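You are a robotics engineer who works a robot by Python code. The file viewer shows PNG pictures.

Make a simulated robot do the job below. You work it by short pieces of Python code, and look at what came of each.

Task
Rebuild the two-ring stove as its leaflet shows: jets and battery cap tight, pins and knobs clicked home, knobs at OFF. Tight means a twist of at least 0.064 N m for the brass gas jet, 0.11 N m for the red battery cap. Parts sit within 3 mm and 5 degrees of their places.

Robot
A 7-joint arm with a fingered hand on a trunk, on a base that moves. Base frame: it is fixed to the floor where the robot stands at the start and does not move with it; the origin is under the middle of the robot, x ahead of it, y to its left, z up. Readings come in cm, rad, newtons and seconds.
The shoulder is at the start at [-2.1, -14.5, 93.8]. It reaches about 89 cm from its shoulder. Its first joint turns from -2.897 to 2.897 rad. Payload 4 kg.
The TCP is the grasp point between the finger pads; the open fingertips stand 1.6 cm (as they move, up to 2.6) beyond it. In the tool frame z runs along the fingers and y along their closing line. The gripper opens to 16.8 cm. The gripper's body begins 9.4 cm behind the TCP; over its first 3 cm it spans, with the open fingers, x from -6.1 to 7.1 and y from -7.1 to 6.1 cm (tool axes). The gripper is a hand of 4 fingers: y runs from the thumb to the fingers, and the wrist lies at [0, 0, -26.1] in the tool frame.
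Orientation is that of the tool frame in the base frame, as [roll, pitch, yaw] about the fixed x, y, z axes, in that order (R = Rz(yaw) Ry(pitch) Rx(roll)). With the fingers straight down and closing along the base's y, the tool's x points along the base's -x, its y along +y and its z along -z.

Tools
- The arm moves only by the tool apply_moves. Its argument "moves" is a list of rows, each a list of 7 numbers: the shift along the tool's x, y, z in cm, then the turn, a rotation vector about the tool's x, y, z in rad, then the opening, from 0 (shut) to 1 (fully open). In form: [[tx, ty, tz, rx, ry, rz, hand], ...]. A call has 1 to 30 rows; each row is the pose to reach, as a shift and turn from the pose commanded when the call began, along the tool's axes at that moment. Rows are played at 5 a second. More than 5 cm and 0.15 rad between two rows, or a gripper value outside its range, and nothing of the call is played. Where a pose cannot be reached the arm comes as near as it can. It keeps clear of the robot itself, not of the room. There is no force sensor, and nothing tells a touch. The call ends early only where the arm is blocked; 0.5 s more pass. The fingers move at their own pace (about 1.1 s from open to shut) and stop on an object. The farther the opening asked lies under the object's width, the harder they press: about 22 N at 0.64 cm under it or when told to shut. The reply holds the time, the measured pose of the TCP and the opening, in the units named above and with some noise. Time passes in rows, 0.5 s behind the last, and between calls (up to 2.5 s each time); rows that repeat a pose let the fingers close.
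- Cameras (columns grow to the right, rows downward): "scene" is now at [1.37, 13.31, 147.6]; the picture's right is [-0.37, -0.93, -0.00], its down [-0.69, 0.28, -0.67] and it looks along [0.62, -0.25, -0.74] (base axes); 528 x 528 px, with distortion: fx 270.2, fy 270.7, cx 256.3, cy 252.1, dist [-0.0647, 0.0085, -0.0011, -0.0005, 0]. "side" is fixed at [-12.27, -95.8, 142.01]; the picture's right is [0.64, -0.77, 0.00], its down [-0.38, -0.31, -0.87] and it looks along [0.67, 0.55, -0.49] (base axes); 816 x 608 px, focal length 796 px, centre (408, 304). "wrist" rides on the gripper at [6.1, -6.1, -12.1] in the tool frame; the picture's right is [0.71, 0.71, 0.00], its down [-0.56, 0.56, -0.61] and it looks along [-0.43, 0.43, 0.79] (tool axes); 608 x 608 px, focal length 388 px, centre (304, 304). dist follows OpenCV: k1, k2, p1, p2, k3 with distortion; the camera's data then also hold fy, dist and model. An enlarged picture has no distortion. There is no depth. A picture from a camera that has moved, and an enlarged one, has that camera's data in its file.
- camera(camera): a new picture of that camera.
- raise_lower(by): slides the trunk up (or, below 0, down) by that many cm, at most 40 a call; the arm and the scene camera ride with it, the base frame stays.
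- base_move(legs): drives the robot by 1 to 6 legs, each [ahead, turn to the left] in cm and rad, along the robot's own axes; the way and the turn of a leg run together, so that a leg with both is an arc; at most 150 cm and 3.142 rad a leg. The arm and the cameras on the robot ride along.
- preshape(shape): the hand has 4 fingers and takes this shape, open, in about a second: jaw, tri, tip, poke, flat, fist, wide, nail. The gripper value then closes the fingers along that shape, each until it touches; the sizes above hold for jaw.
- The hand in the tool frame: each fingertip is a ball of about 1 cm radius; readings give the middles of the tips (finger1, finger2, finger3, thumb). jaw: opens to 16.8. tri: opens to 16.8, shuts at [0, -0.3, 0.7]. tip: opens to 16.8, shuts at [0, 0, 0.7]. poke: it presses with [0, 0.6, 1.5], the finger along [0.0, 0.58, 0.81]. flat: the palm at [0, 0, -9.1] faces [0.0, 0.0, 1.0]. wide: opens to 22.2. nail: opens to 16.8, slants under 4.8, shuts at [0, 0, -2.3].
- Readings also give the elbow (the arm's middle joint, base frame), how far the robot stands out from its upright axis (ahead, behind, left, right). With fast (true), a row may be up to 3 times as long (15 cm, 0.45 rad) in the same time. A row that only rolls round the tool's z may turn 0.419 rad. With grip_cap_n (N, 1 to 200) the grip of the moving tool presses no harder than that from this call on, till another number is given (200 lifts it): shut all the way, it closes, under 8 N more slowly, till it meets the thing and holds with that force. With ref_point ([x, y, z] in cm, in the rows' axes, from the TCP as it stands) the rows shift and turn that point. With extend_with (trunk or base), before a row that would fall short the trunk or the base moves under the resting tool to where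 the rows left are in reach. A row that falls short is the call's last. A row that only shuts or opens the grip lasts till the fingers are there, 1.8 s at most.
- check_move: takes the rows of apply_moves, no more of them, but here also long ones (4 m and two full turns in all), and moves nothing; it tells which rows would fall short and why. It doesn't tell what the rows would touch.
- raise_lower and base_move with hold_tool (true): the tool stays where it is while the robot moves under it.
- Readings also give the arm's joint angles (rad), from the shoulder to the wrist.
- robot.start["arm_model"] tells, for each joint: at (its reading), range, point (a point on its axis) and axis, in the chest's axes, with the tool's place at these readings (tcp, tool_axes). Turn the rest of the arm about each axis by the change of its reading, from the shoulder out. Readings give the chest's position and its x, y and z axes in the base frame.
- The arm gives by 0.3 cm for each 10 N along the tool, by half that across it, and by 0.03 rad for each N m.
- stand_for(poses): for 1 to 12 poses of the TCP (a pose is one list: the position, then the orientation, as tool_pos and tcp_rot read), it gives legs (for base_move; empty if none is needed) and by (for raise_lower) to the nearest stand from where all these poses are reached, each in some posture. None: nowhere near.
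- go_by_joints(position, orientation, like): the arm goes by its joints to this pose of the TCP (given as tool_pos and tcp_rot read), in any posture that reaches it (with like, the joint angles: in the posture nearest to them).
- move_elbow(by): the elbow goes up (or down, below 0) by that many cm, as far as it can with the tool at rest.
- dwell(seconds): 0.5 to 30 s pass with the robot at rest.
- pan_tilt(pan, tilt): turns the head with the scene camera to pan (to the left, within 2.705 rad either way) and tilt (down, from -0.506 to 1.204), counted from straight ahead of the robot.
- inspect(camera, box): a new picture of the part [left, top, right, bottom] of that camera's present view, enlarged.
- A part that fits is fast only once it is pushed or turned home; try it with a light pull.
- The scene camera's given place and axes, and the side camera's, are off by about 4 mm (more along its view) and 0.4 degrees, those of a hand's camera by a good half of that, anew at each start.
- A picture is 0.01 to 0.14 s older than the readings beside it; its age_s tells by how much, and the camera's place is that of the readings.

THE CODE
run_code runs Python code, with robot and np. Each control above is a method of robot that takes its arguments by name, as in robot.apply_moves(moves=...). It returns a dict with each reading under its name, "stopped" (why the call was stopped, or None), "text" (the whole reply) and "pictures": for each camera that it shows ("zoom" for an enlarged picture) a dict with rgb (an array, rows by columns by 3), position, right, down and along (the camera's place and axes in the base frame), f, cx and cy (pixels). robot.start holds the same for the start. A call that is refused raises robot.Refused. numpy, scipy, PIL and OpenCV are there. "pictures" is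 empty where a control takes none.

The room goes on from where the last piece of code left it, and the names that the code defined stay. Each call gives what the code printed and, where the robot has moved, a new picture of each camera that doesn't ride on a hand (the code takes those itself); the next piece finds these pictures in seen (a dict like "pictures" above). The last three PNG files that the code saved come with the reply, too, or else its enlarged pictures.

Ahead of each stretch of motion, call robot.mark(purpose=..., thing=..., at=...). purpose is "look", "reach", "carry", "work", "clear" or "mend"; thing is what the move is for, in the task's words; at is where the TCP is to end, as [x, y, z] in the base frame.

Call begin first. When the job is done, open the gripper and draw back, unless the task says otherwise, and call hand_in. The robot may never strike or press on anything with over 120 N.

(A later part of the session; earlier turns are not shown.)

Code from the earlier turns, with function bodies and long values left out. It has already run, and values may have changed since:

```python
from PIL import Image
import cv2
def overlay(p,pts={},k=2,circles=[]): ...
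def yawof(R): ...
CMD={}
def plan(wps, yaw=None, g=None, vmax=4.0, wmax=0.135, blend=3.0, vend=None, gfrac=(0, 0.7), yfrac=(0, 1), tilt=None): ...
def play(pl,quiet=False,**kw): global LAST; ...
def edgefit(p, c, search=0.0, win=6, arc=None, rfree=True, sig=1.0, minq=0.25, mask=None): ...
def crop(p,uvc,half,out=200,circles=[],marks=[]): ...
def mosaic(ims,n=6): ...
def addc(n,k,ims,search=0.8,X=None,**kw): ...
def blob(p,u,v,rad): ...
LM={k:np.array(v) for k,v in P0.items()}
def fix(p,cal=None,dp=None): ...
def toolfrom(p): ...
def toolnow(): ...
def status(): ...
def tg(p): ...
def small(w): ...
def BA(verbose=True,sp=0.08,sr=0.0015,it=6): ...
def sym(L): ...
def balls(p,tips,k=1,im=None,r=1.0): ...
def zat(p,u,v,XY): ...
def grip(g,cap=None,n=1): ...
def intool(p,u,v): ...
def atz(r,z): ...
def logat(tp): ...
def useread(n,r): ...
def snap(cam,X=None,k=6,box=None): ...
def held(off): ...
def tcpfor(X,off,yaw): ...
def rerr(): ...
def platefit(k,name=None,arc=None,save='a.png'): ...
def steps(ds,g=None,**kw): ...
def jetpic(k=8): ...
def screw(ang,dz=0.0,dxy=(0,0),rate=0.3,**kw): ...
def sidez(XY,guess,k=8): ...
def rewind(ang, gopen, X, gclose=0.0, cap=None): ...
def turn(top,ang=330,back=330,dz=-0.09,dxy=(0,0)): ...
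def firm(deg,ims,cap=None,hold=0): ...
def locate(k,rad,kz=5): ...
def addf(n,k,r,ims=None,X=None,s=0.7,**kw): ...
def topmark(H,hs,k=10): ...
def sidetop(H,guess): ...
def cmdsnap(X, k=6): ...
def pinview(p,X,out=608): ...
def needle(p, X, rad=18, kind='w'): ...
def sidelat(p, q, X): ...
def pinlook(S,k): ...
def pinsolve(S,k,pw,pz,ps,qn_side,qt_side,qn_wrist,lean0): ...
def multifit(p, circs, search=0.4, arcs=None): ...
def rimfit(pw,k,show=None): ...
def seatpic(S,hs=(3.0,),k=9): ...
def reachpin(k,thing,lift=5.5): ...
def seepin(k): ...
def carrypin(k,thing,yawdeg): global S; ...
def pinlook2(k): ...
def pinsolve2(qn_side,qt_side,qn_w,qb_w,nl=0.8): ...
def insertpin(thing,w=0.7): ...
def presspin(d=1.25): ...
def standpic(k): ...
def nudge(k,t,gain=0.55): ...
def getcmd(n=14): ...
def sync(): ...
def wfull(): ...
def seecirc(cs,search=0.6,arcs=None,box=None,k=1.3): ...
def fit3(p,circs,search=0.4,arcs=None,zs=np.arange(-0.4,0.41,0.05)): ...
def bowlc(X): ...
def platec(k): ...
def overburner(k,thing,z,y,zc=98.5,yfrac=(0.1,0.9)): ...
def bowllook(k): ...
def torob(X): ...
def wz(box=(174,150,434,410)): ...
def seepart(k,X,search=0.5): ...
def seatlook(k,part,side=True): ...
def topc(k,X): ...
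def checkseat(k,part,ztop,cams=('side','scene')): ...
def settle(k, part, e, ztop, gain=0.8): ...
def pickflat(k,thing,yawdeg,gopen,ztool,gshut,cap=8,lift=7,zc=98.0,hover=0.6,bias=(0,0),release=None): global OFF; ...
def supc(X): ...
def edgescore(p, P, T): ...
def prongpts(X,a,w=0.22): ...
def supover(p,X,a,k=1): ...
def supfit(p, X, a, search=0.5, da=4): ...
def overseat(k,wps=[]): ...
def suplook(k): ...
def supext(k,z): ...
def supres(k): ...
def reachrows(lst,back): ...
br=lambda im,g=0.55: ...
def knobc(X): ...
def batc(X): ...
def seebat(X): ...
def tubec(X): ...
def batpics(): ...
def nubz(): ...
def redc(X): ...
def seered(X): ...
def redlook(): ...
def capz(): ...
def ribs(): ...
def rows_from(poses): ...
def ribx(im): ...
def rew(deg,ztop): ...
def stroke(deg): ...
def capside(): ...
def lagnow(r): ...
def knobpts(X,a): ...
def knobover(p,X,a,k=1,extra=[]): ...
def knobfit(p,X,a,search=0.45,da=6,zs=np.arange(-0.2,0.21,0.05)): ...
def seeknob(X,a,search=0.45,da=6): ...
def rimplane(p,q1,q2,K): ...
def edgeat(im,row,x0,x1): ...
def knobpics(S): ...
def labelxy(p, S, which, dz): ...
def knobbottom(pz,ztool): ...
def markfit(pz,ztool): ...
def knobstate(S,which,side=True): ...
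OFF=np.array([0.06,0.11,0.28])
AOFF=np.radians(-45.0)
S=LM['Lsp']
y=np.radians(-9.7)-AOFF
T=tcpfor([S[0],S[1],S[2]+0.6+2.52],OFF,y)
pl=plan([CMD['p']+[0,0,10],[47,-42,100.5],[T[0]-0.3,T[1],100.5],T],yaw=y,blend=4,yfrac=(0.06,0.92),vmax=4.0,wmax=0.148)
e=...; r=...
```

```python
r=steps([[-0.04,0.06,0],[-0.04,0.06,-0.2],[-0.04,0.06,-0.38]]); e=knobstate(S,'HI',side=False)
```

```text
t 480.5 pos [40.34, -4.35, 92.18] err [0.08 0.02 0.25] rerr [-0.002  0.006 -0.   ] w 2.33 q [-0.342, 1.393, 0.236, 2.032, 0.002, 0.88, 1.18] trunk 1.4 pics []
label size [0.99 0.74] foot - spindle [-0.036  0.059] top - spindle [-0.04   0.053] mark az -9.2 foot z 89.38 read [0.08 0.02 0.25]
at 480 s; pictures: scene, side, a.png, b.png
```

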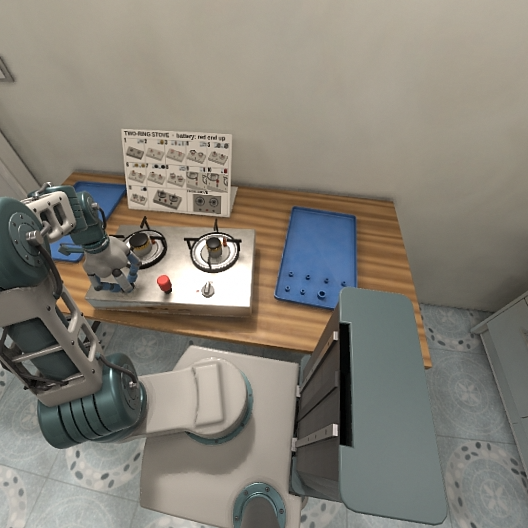

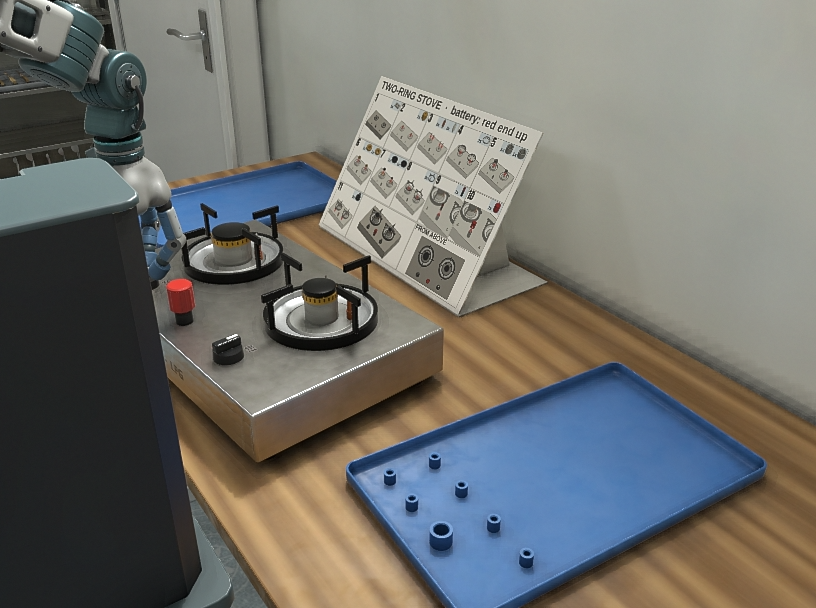

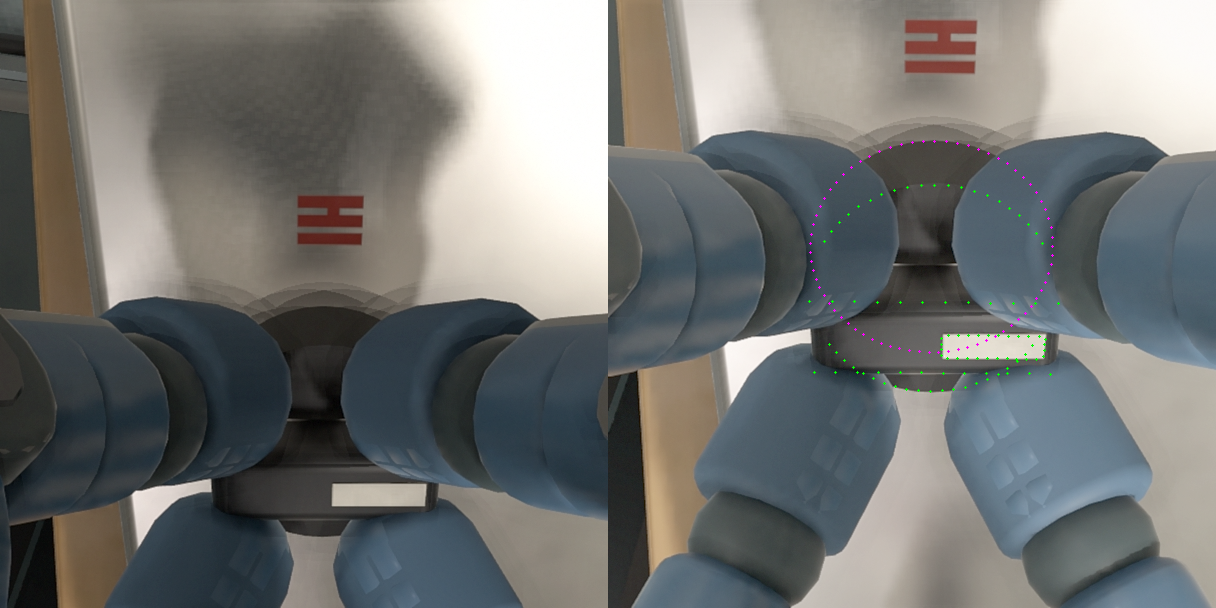

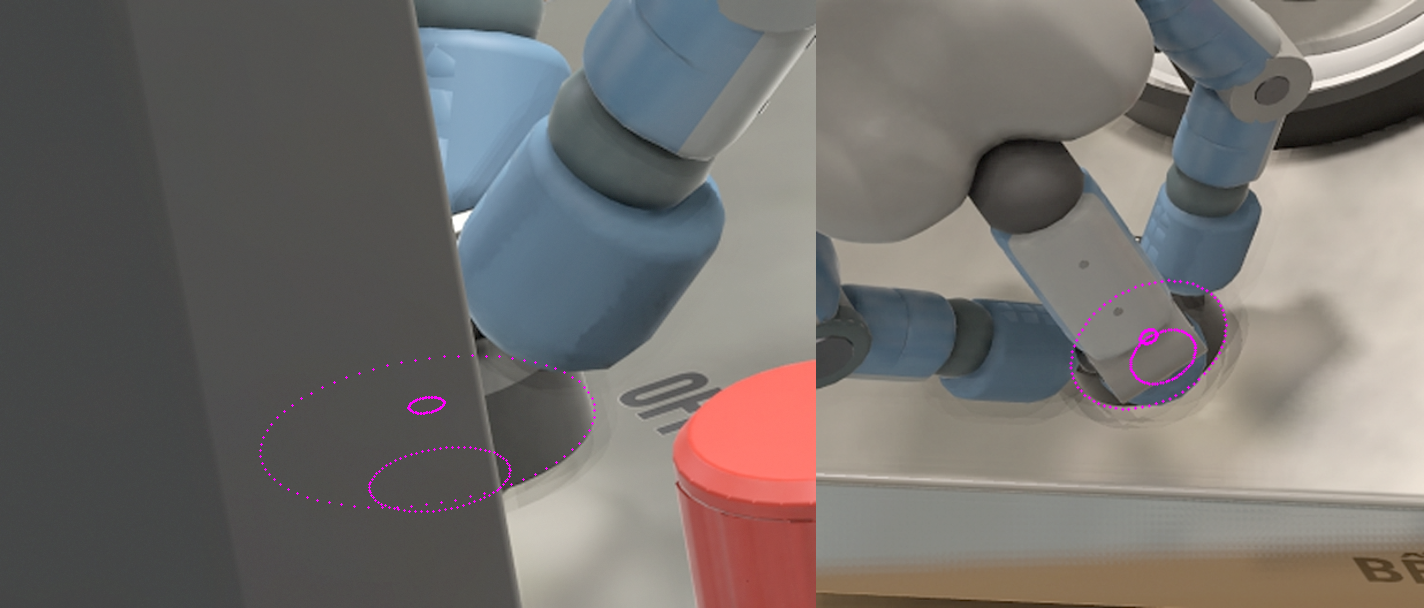

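```python
robot.mark(purpose='work',thing='second knob',at=list(np.round(CMD['p']-[0,0,0.35],1)))
r=steps([[0.02,-0.04,-0.3],[0.02,-0.04,-0.6],[0.02,-0.04,-0.9],[0.02,-0.04,-1.2]],grip_cap_n=200); print(r['fingertips']); e=knobstate(S,'HI',side=False)
def footz(S):
    ps=snap('side',S+[0,0,0.3],12); v=(S-fix(ps)['position'])[:2]; v/=np.linalg.norm(v); l=np.array([v[1],-v[0]]); th=np.arctan2(-v[1],-v[0])+np.linspace(0.5,1.5,40)
    H_=np.array([[*(S[:2]+[0.05,0.09]+l*d),z] for d in np.arange(-0.15,0.151,0.01) for z in np.arange(88.6,90,0.02)]); P=np.c_[1.9*np.cos(th),1.9*np.sin(th),0*th]
    s=edgescore(ps,P[None]+H_[:,None],np.c_[-np.sin(th),np.cos(th),0*th][None]); b=H_[s.argmax()]; print('side foot',(b-[*S[:2],0]).round(2)); return br(overlay(fix(ps),{},1,[[*b,1.9]]),0.7)[150:,400:]
F=[footz(S)]
```

```text
t 481.8 pos [40.37, -4.45, 91.53] err [ 0.09 -0.04  0.8 ] rerr [ 0.004 -0.002  0.002] w 2.35 q [-0.342, 1.4, 0.246, 2.044, -0.003, 0.848, 1.176] trunk 1.4 pics []
[[1.84, 0.04, 0.45], [0.01, 1.75, 0.54], [-1.8, -0.02, 0.5], [-0.04, -1.77, 0.51]]
label size [0.97 0.74] foot - spindle [ 0.01  -0.038] top - spindle [-0.002 -0.082] mark az -9.6 foot z 88.73 read [ 0.09 -0.04  0.8 ]
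side foot [ 0.04  0.1  88.84]
at 482 s; pictures: scene, side, a.png, b.png
```

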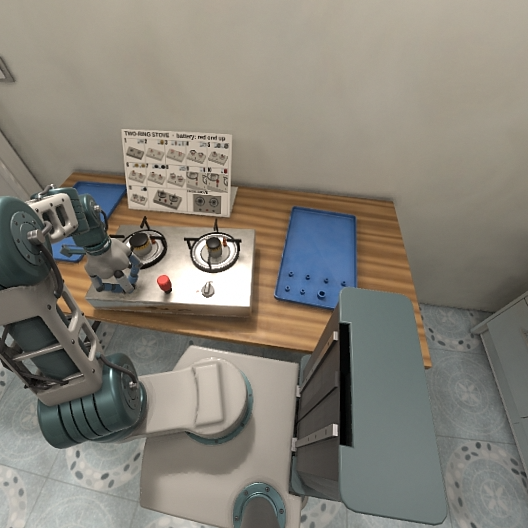

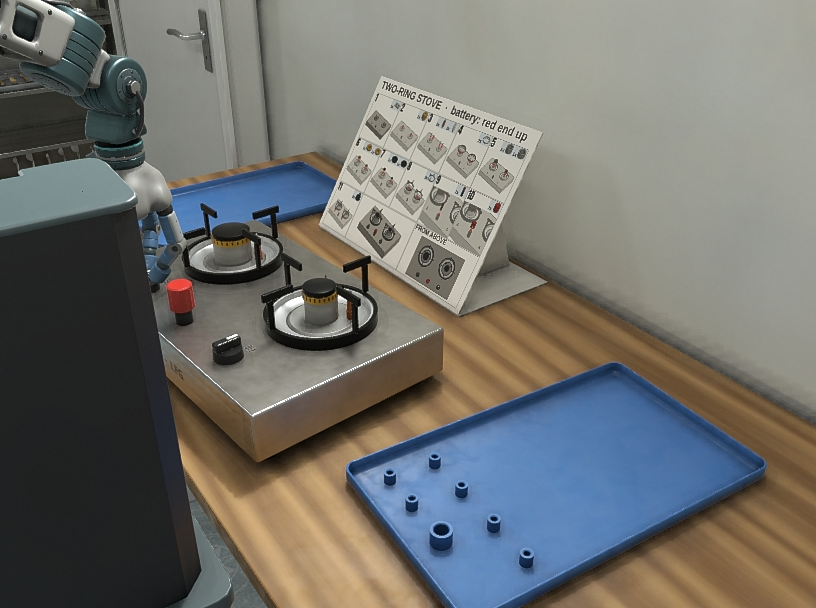

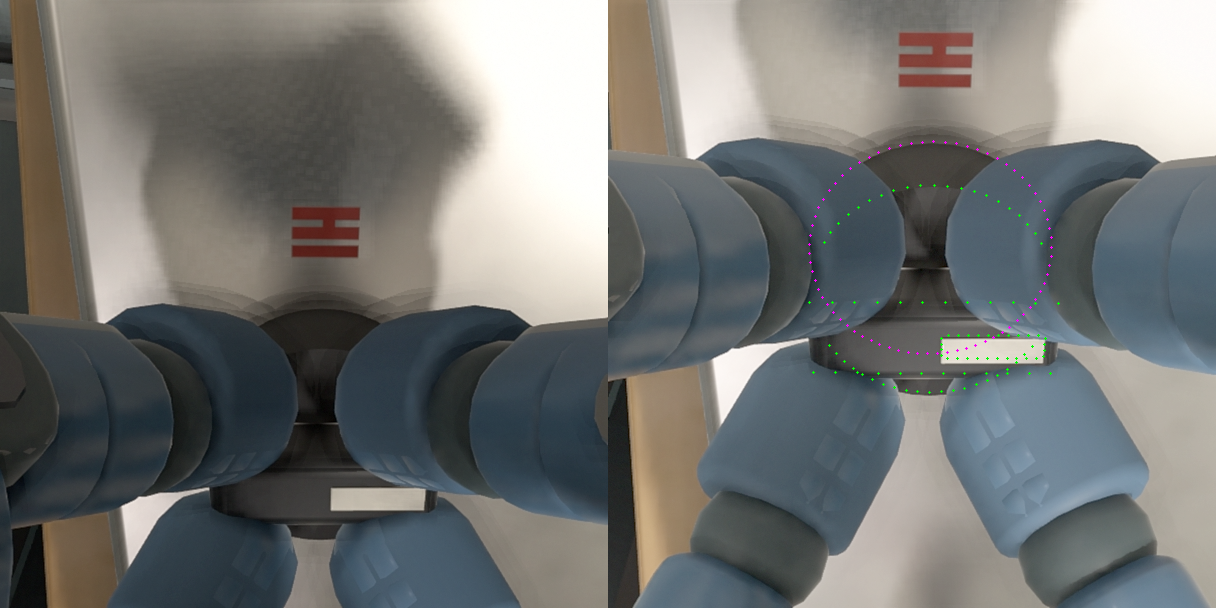

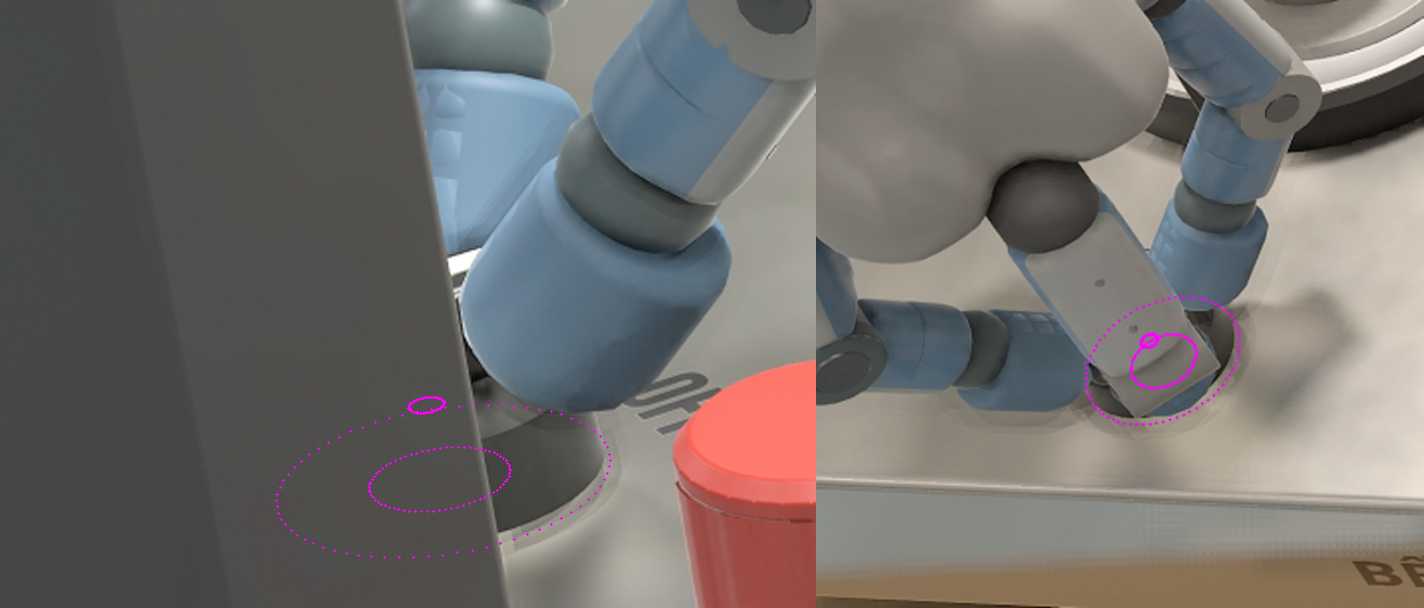

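```python
r=steps([[0,0,0.35],[0,0,0.65],[0,0,0.92],[0,0,1.2]],grip_cap_n=2); print(r['fingertips']); e=knobstate(S,'HI',side=False); F.append(footz(S)); Image.fromarray(np.hstack(F)).save('b.png')
```

```text
t 483.1 pos [40.32, -4.31, 91.89] err [ 0.04  0.1  -0.04] rerr [-0.003  0.007  0.001] w 2.19 q [-0.337, 1.391, 0.243, 2.033, 0.0, 0.873, 1.176] trunk 1.4 pics []
[[1.98, 0.0, 0.65], [0.04, 1.95, 0.59], [-2.06, -0.03, 0.75], [0.05, -2.18, 0.72]]
label size [0.99 0.75] foot - spindle [0.029 0.114] top - spindle [-0.006  0.138] mark az -9.1 foot z 89.09 read [ 0.04  0.1  -0.04]
side foot [ 0.04  0.1  88.84]
at 483 s; pictures: scene, side, a.png, b.png
```

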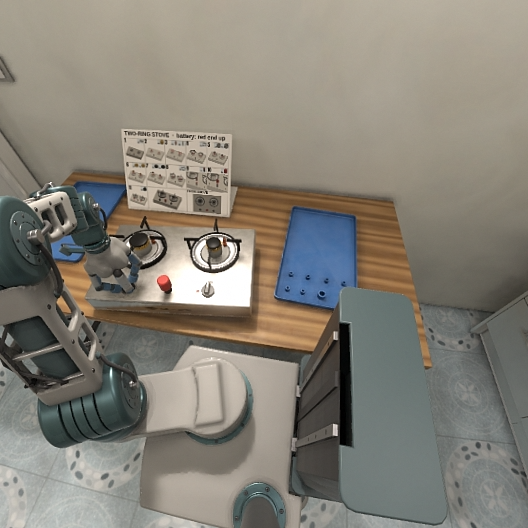

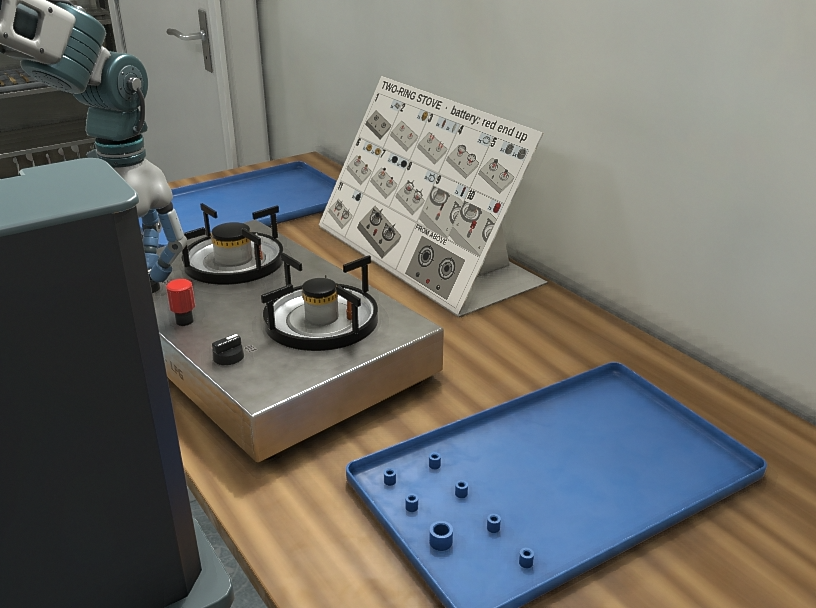

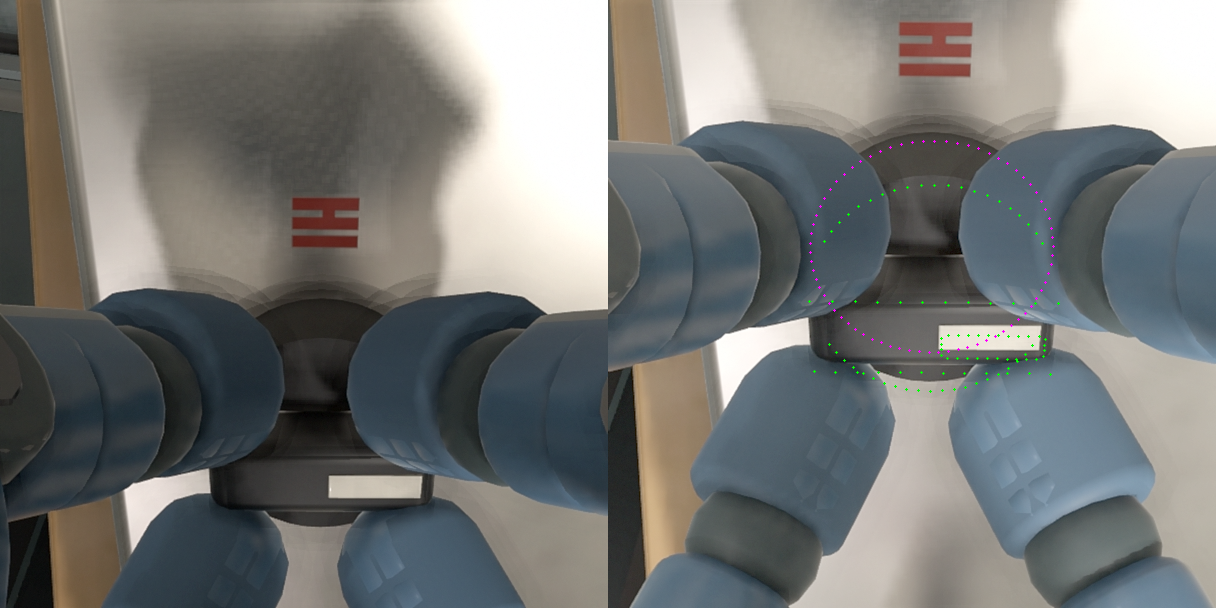

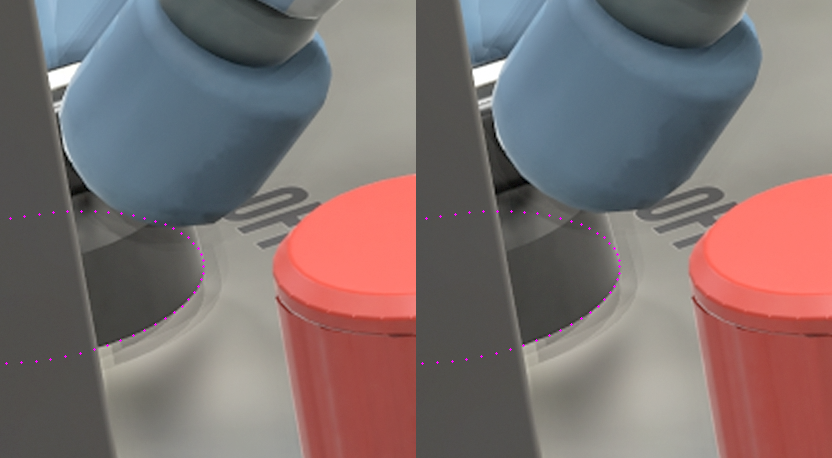

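```python
robot.mark(purpose='clear',thing='second knob',at=[36,6,110])
p0=CMD['p'].copy(); CMD['g']=0.24; pl=plan([p0+[0,0,10],[36,6,110]],g=0.9,blend=4,gfrac=(0.35,1.0),vmax=3.8)
pl=([(p0,CMD['R'],0.24)]+pl[0],pl[1]); print(robot.check_move(moves=rows_from(pl[0]))['text'][:100]); r=play(pl,grip_cap_n=200)
a1=snap('scene',np.array([46,-17,90]),3); a2=snap('side',np.array([46,-19,91]),3); Image.fromarray(np.hstack([cv2.resize(a1['rgb'],(912,912),interpolation=cv2.INTER_CUBIC),cv2.resize(a2['rgb'],(1224,912),interpolation=cv2.INTER_CUBIC)[:,100:1150]])).save('a.png')
ims=[]
for nm in('Lsp','Rsp'):
    Sx=LM[nm]; Xk=np.r_[Sx[:2],88.85+2.52]
    for cam in('scene','side'):
        if nm=='Lsp' and cam=='side': continue
        p=snap(cam,Xk-[0,0,1],10); X2,a2_=knobfit(p,Xk,np.radians(-9.7),0.3,6,zs=[0]); print(nm,cam,(X2-Xk).round(2),np.degrees(a2_).round(1)); ims.append(cv2.resize(knobover(p,X2,a2_)[:, (144 if cam=='side' else 0):(752 if cam=='side' else 528)][:608,:608],(528,528)))
Image.fromarray(np.hstack(ims)).save('b.png')
Image.fromarray(np.vstack([supext('L',90.13),supext('R',90.13)])).save('c.png'); im=capz()
```

```text
every row is in reach
fingertips at the last pose, as now bent (base frame): [[37.7, 7.1, 109.5], [3
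t 486.4 pos [36.15, 5.78, 110.02] err [ 0.15 -0.22  0.02] rerr [-0.002  0.005  0.001] w 14.83 q [-0.367, 1.098, 0.066, 1.592, 0.0, 1.489, 1.499] trunk 1.4 pics []
Lsp scene [0.18 0.13 0.  ] -8.2
Rsp scene [0.1  0.06 0.  ] -8.7
Rsp side [0.   0.02 0.  ] -7.7
side support [0.075 0.25 ] burner [0.05  0.005] diff [0.025 0.245]
scene support [0.175 0.175] burner [0.185 0.015] diff [-0.01  0.16]
side support [0.025 0.2  ] burner [-0.12   0.015] diff [0.145 0.185]
scene support [0.075 0.125] burner [0.005 0.055] diff [0.07 0.07]
side: cap top z 94.26 lateral 0.00
at 486 s; pictures: scene, side, a.png, b.png, c.png
```

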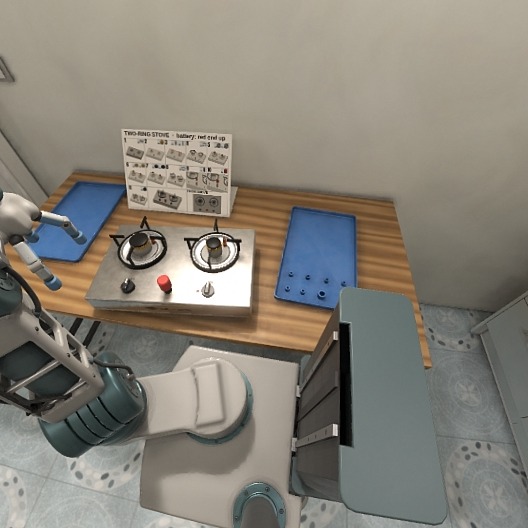

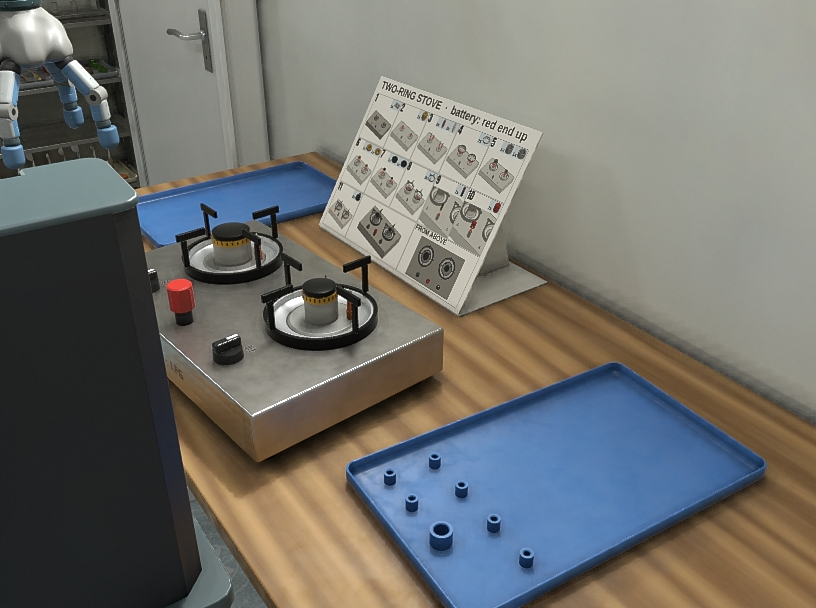

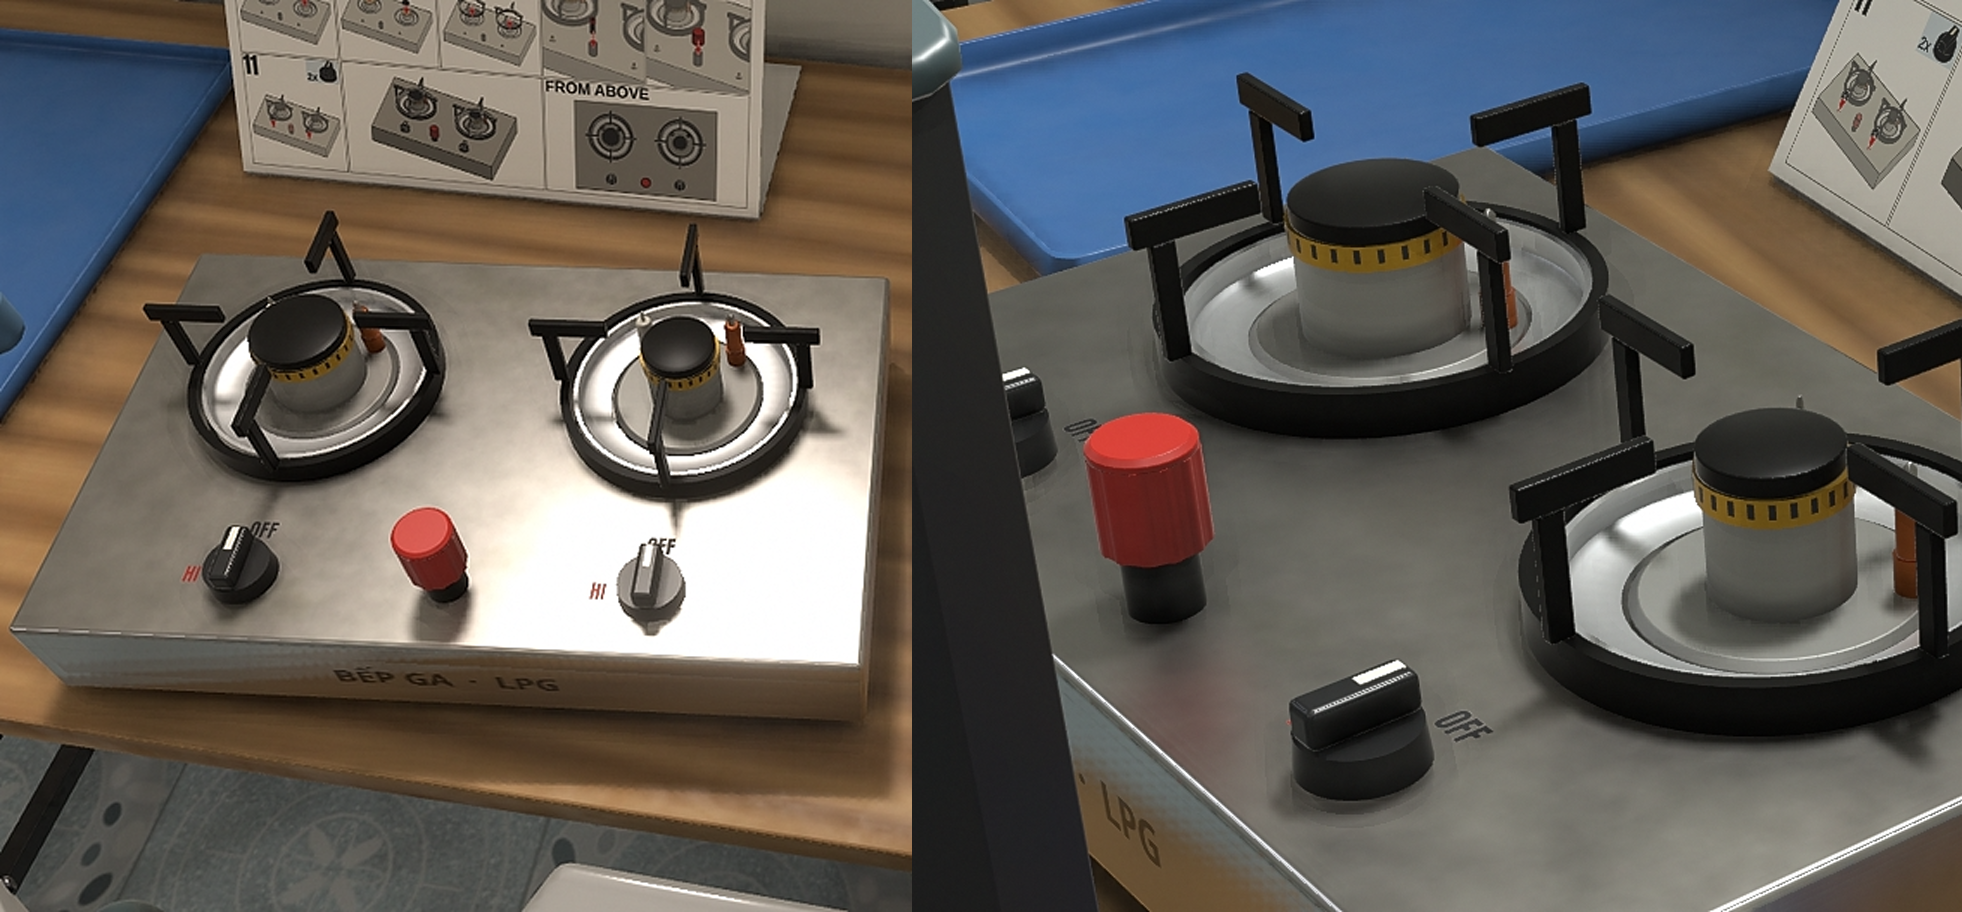

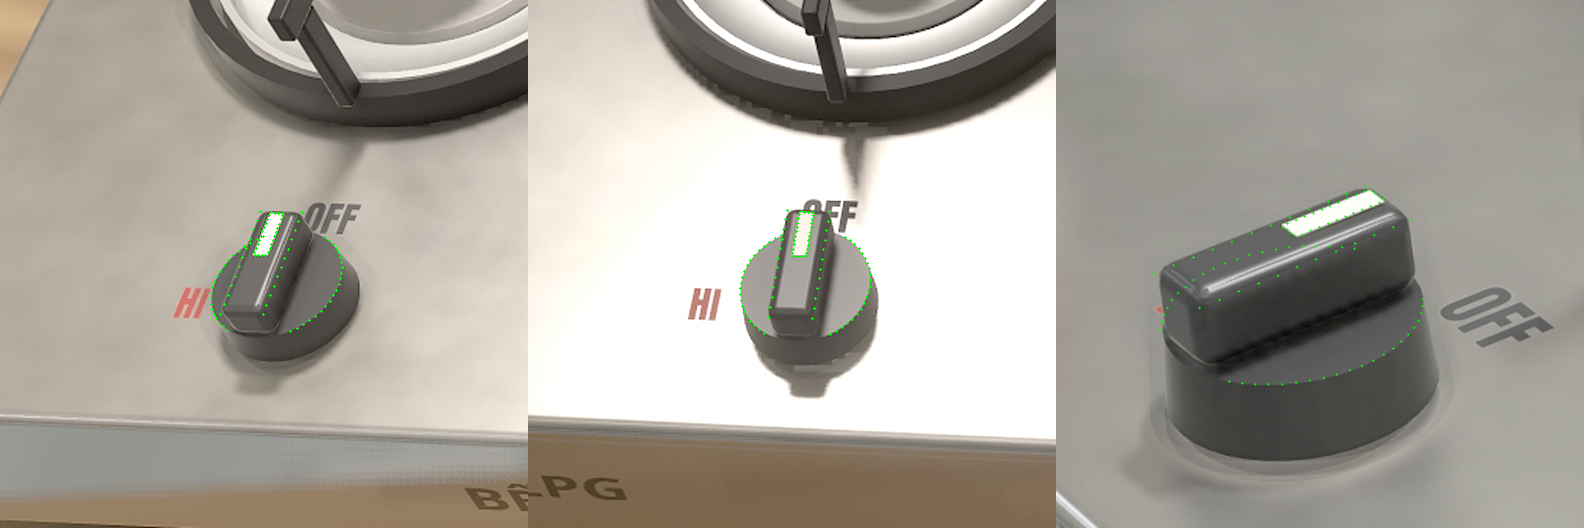

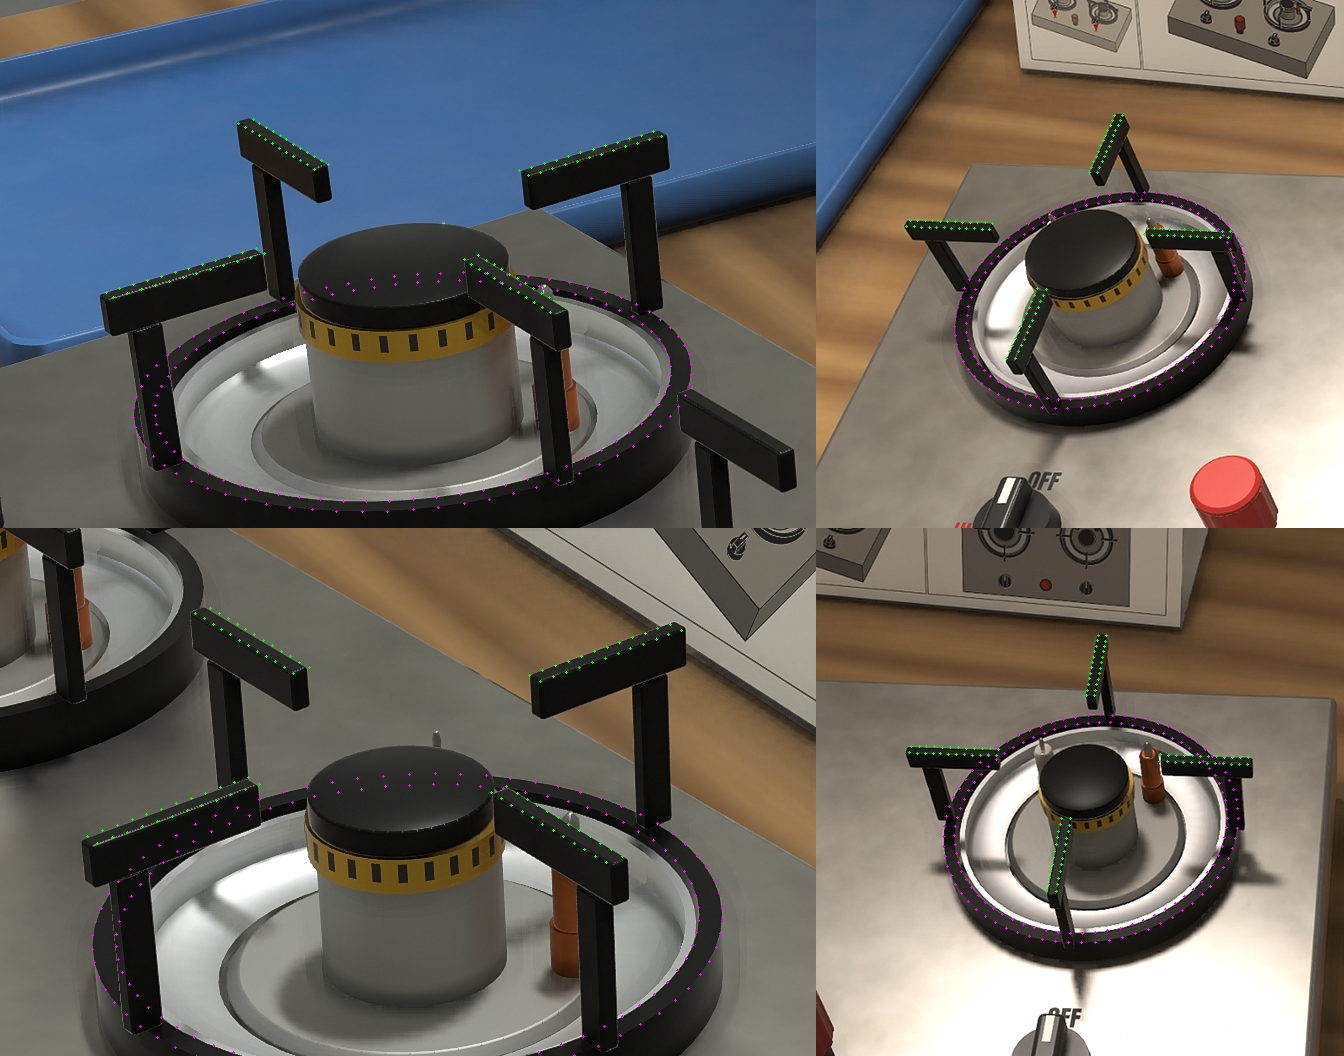

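Request:
hand_in()

```text
Handed in.
```

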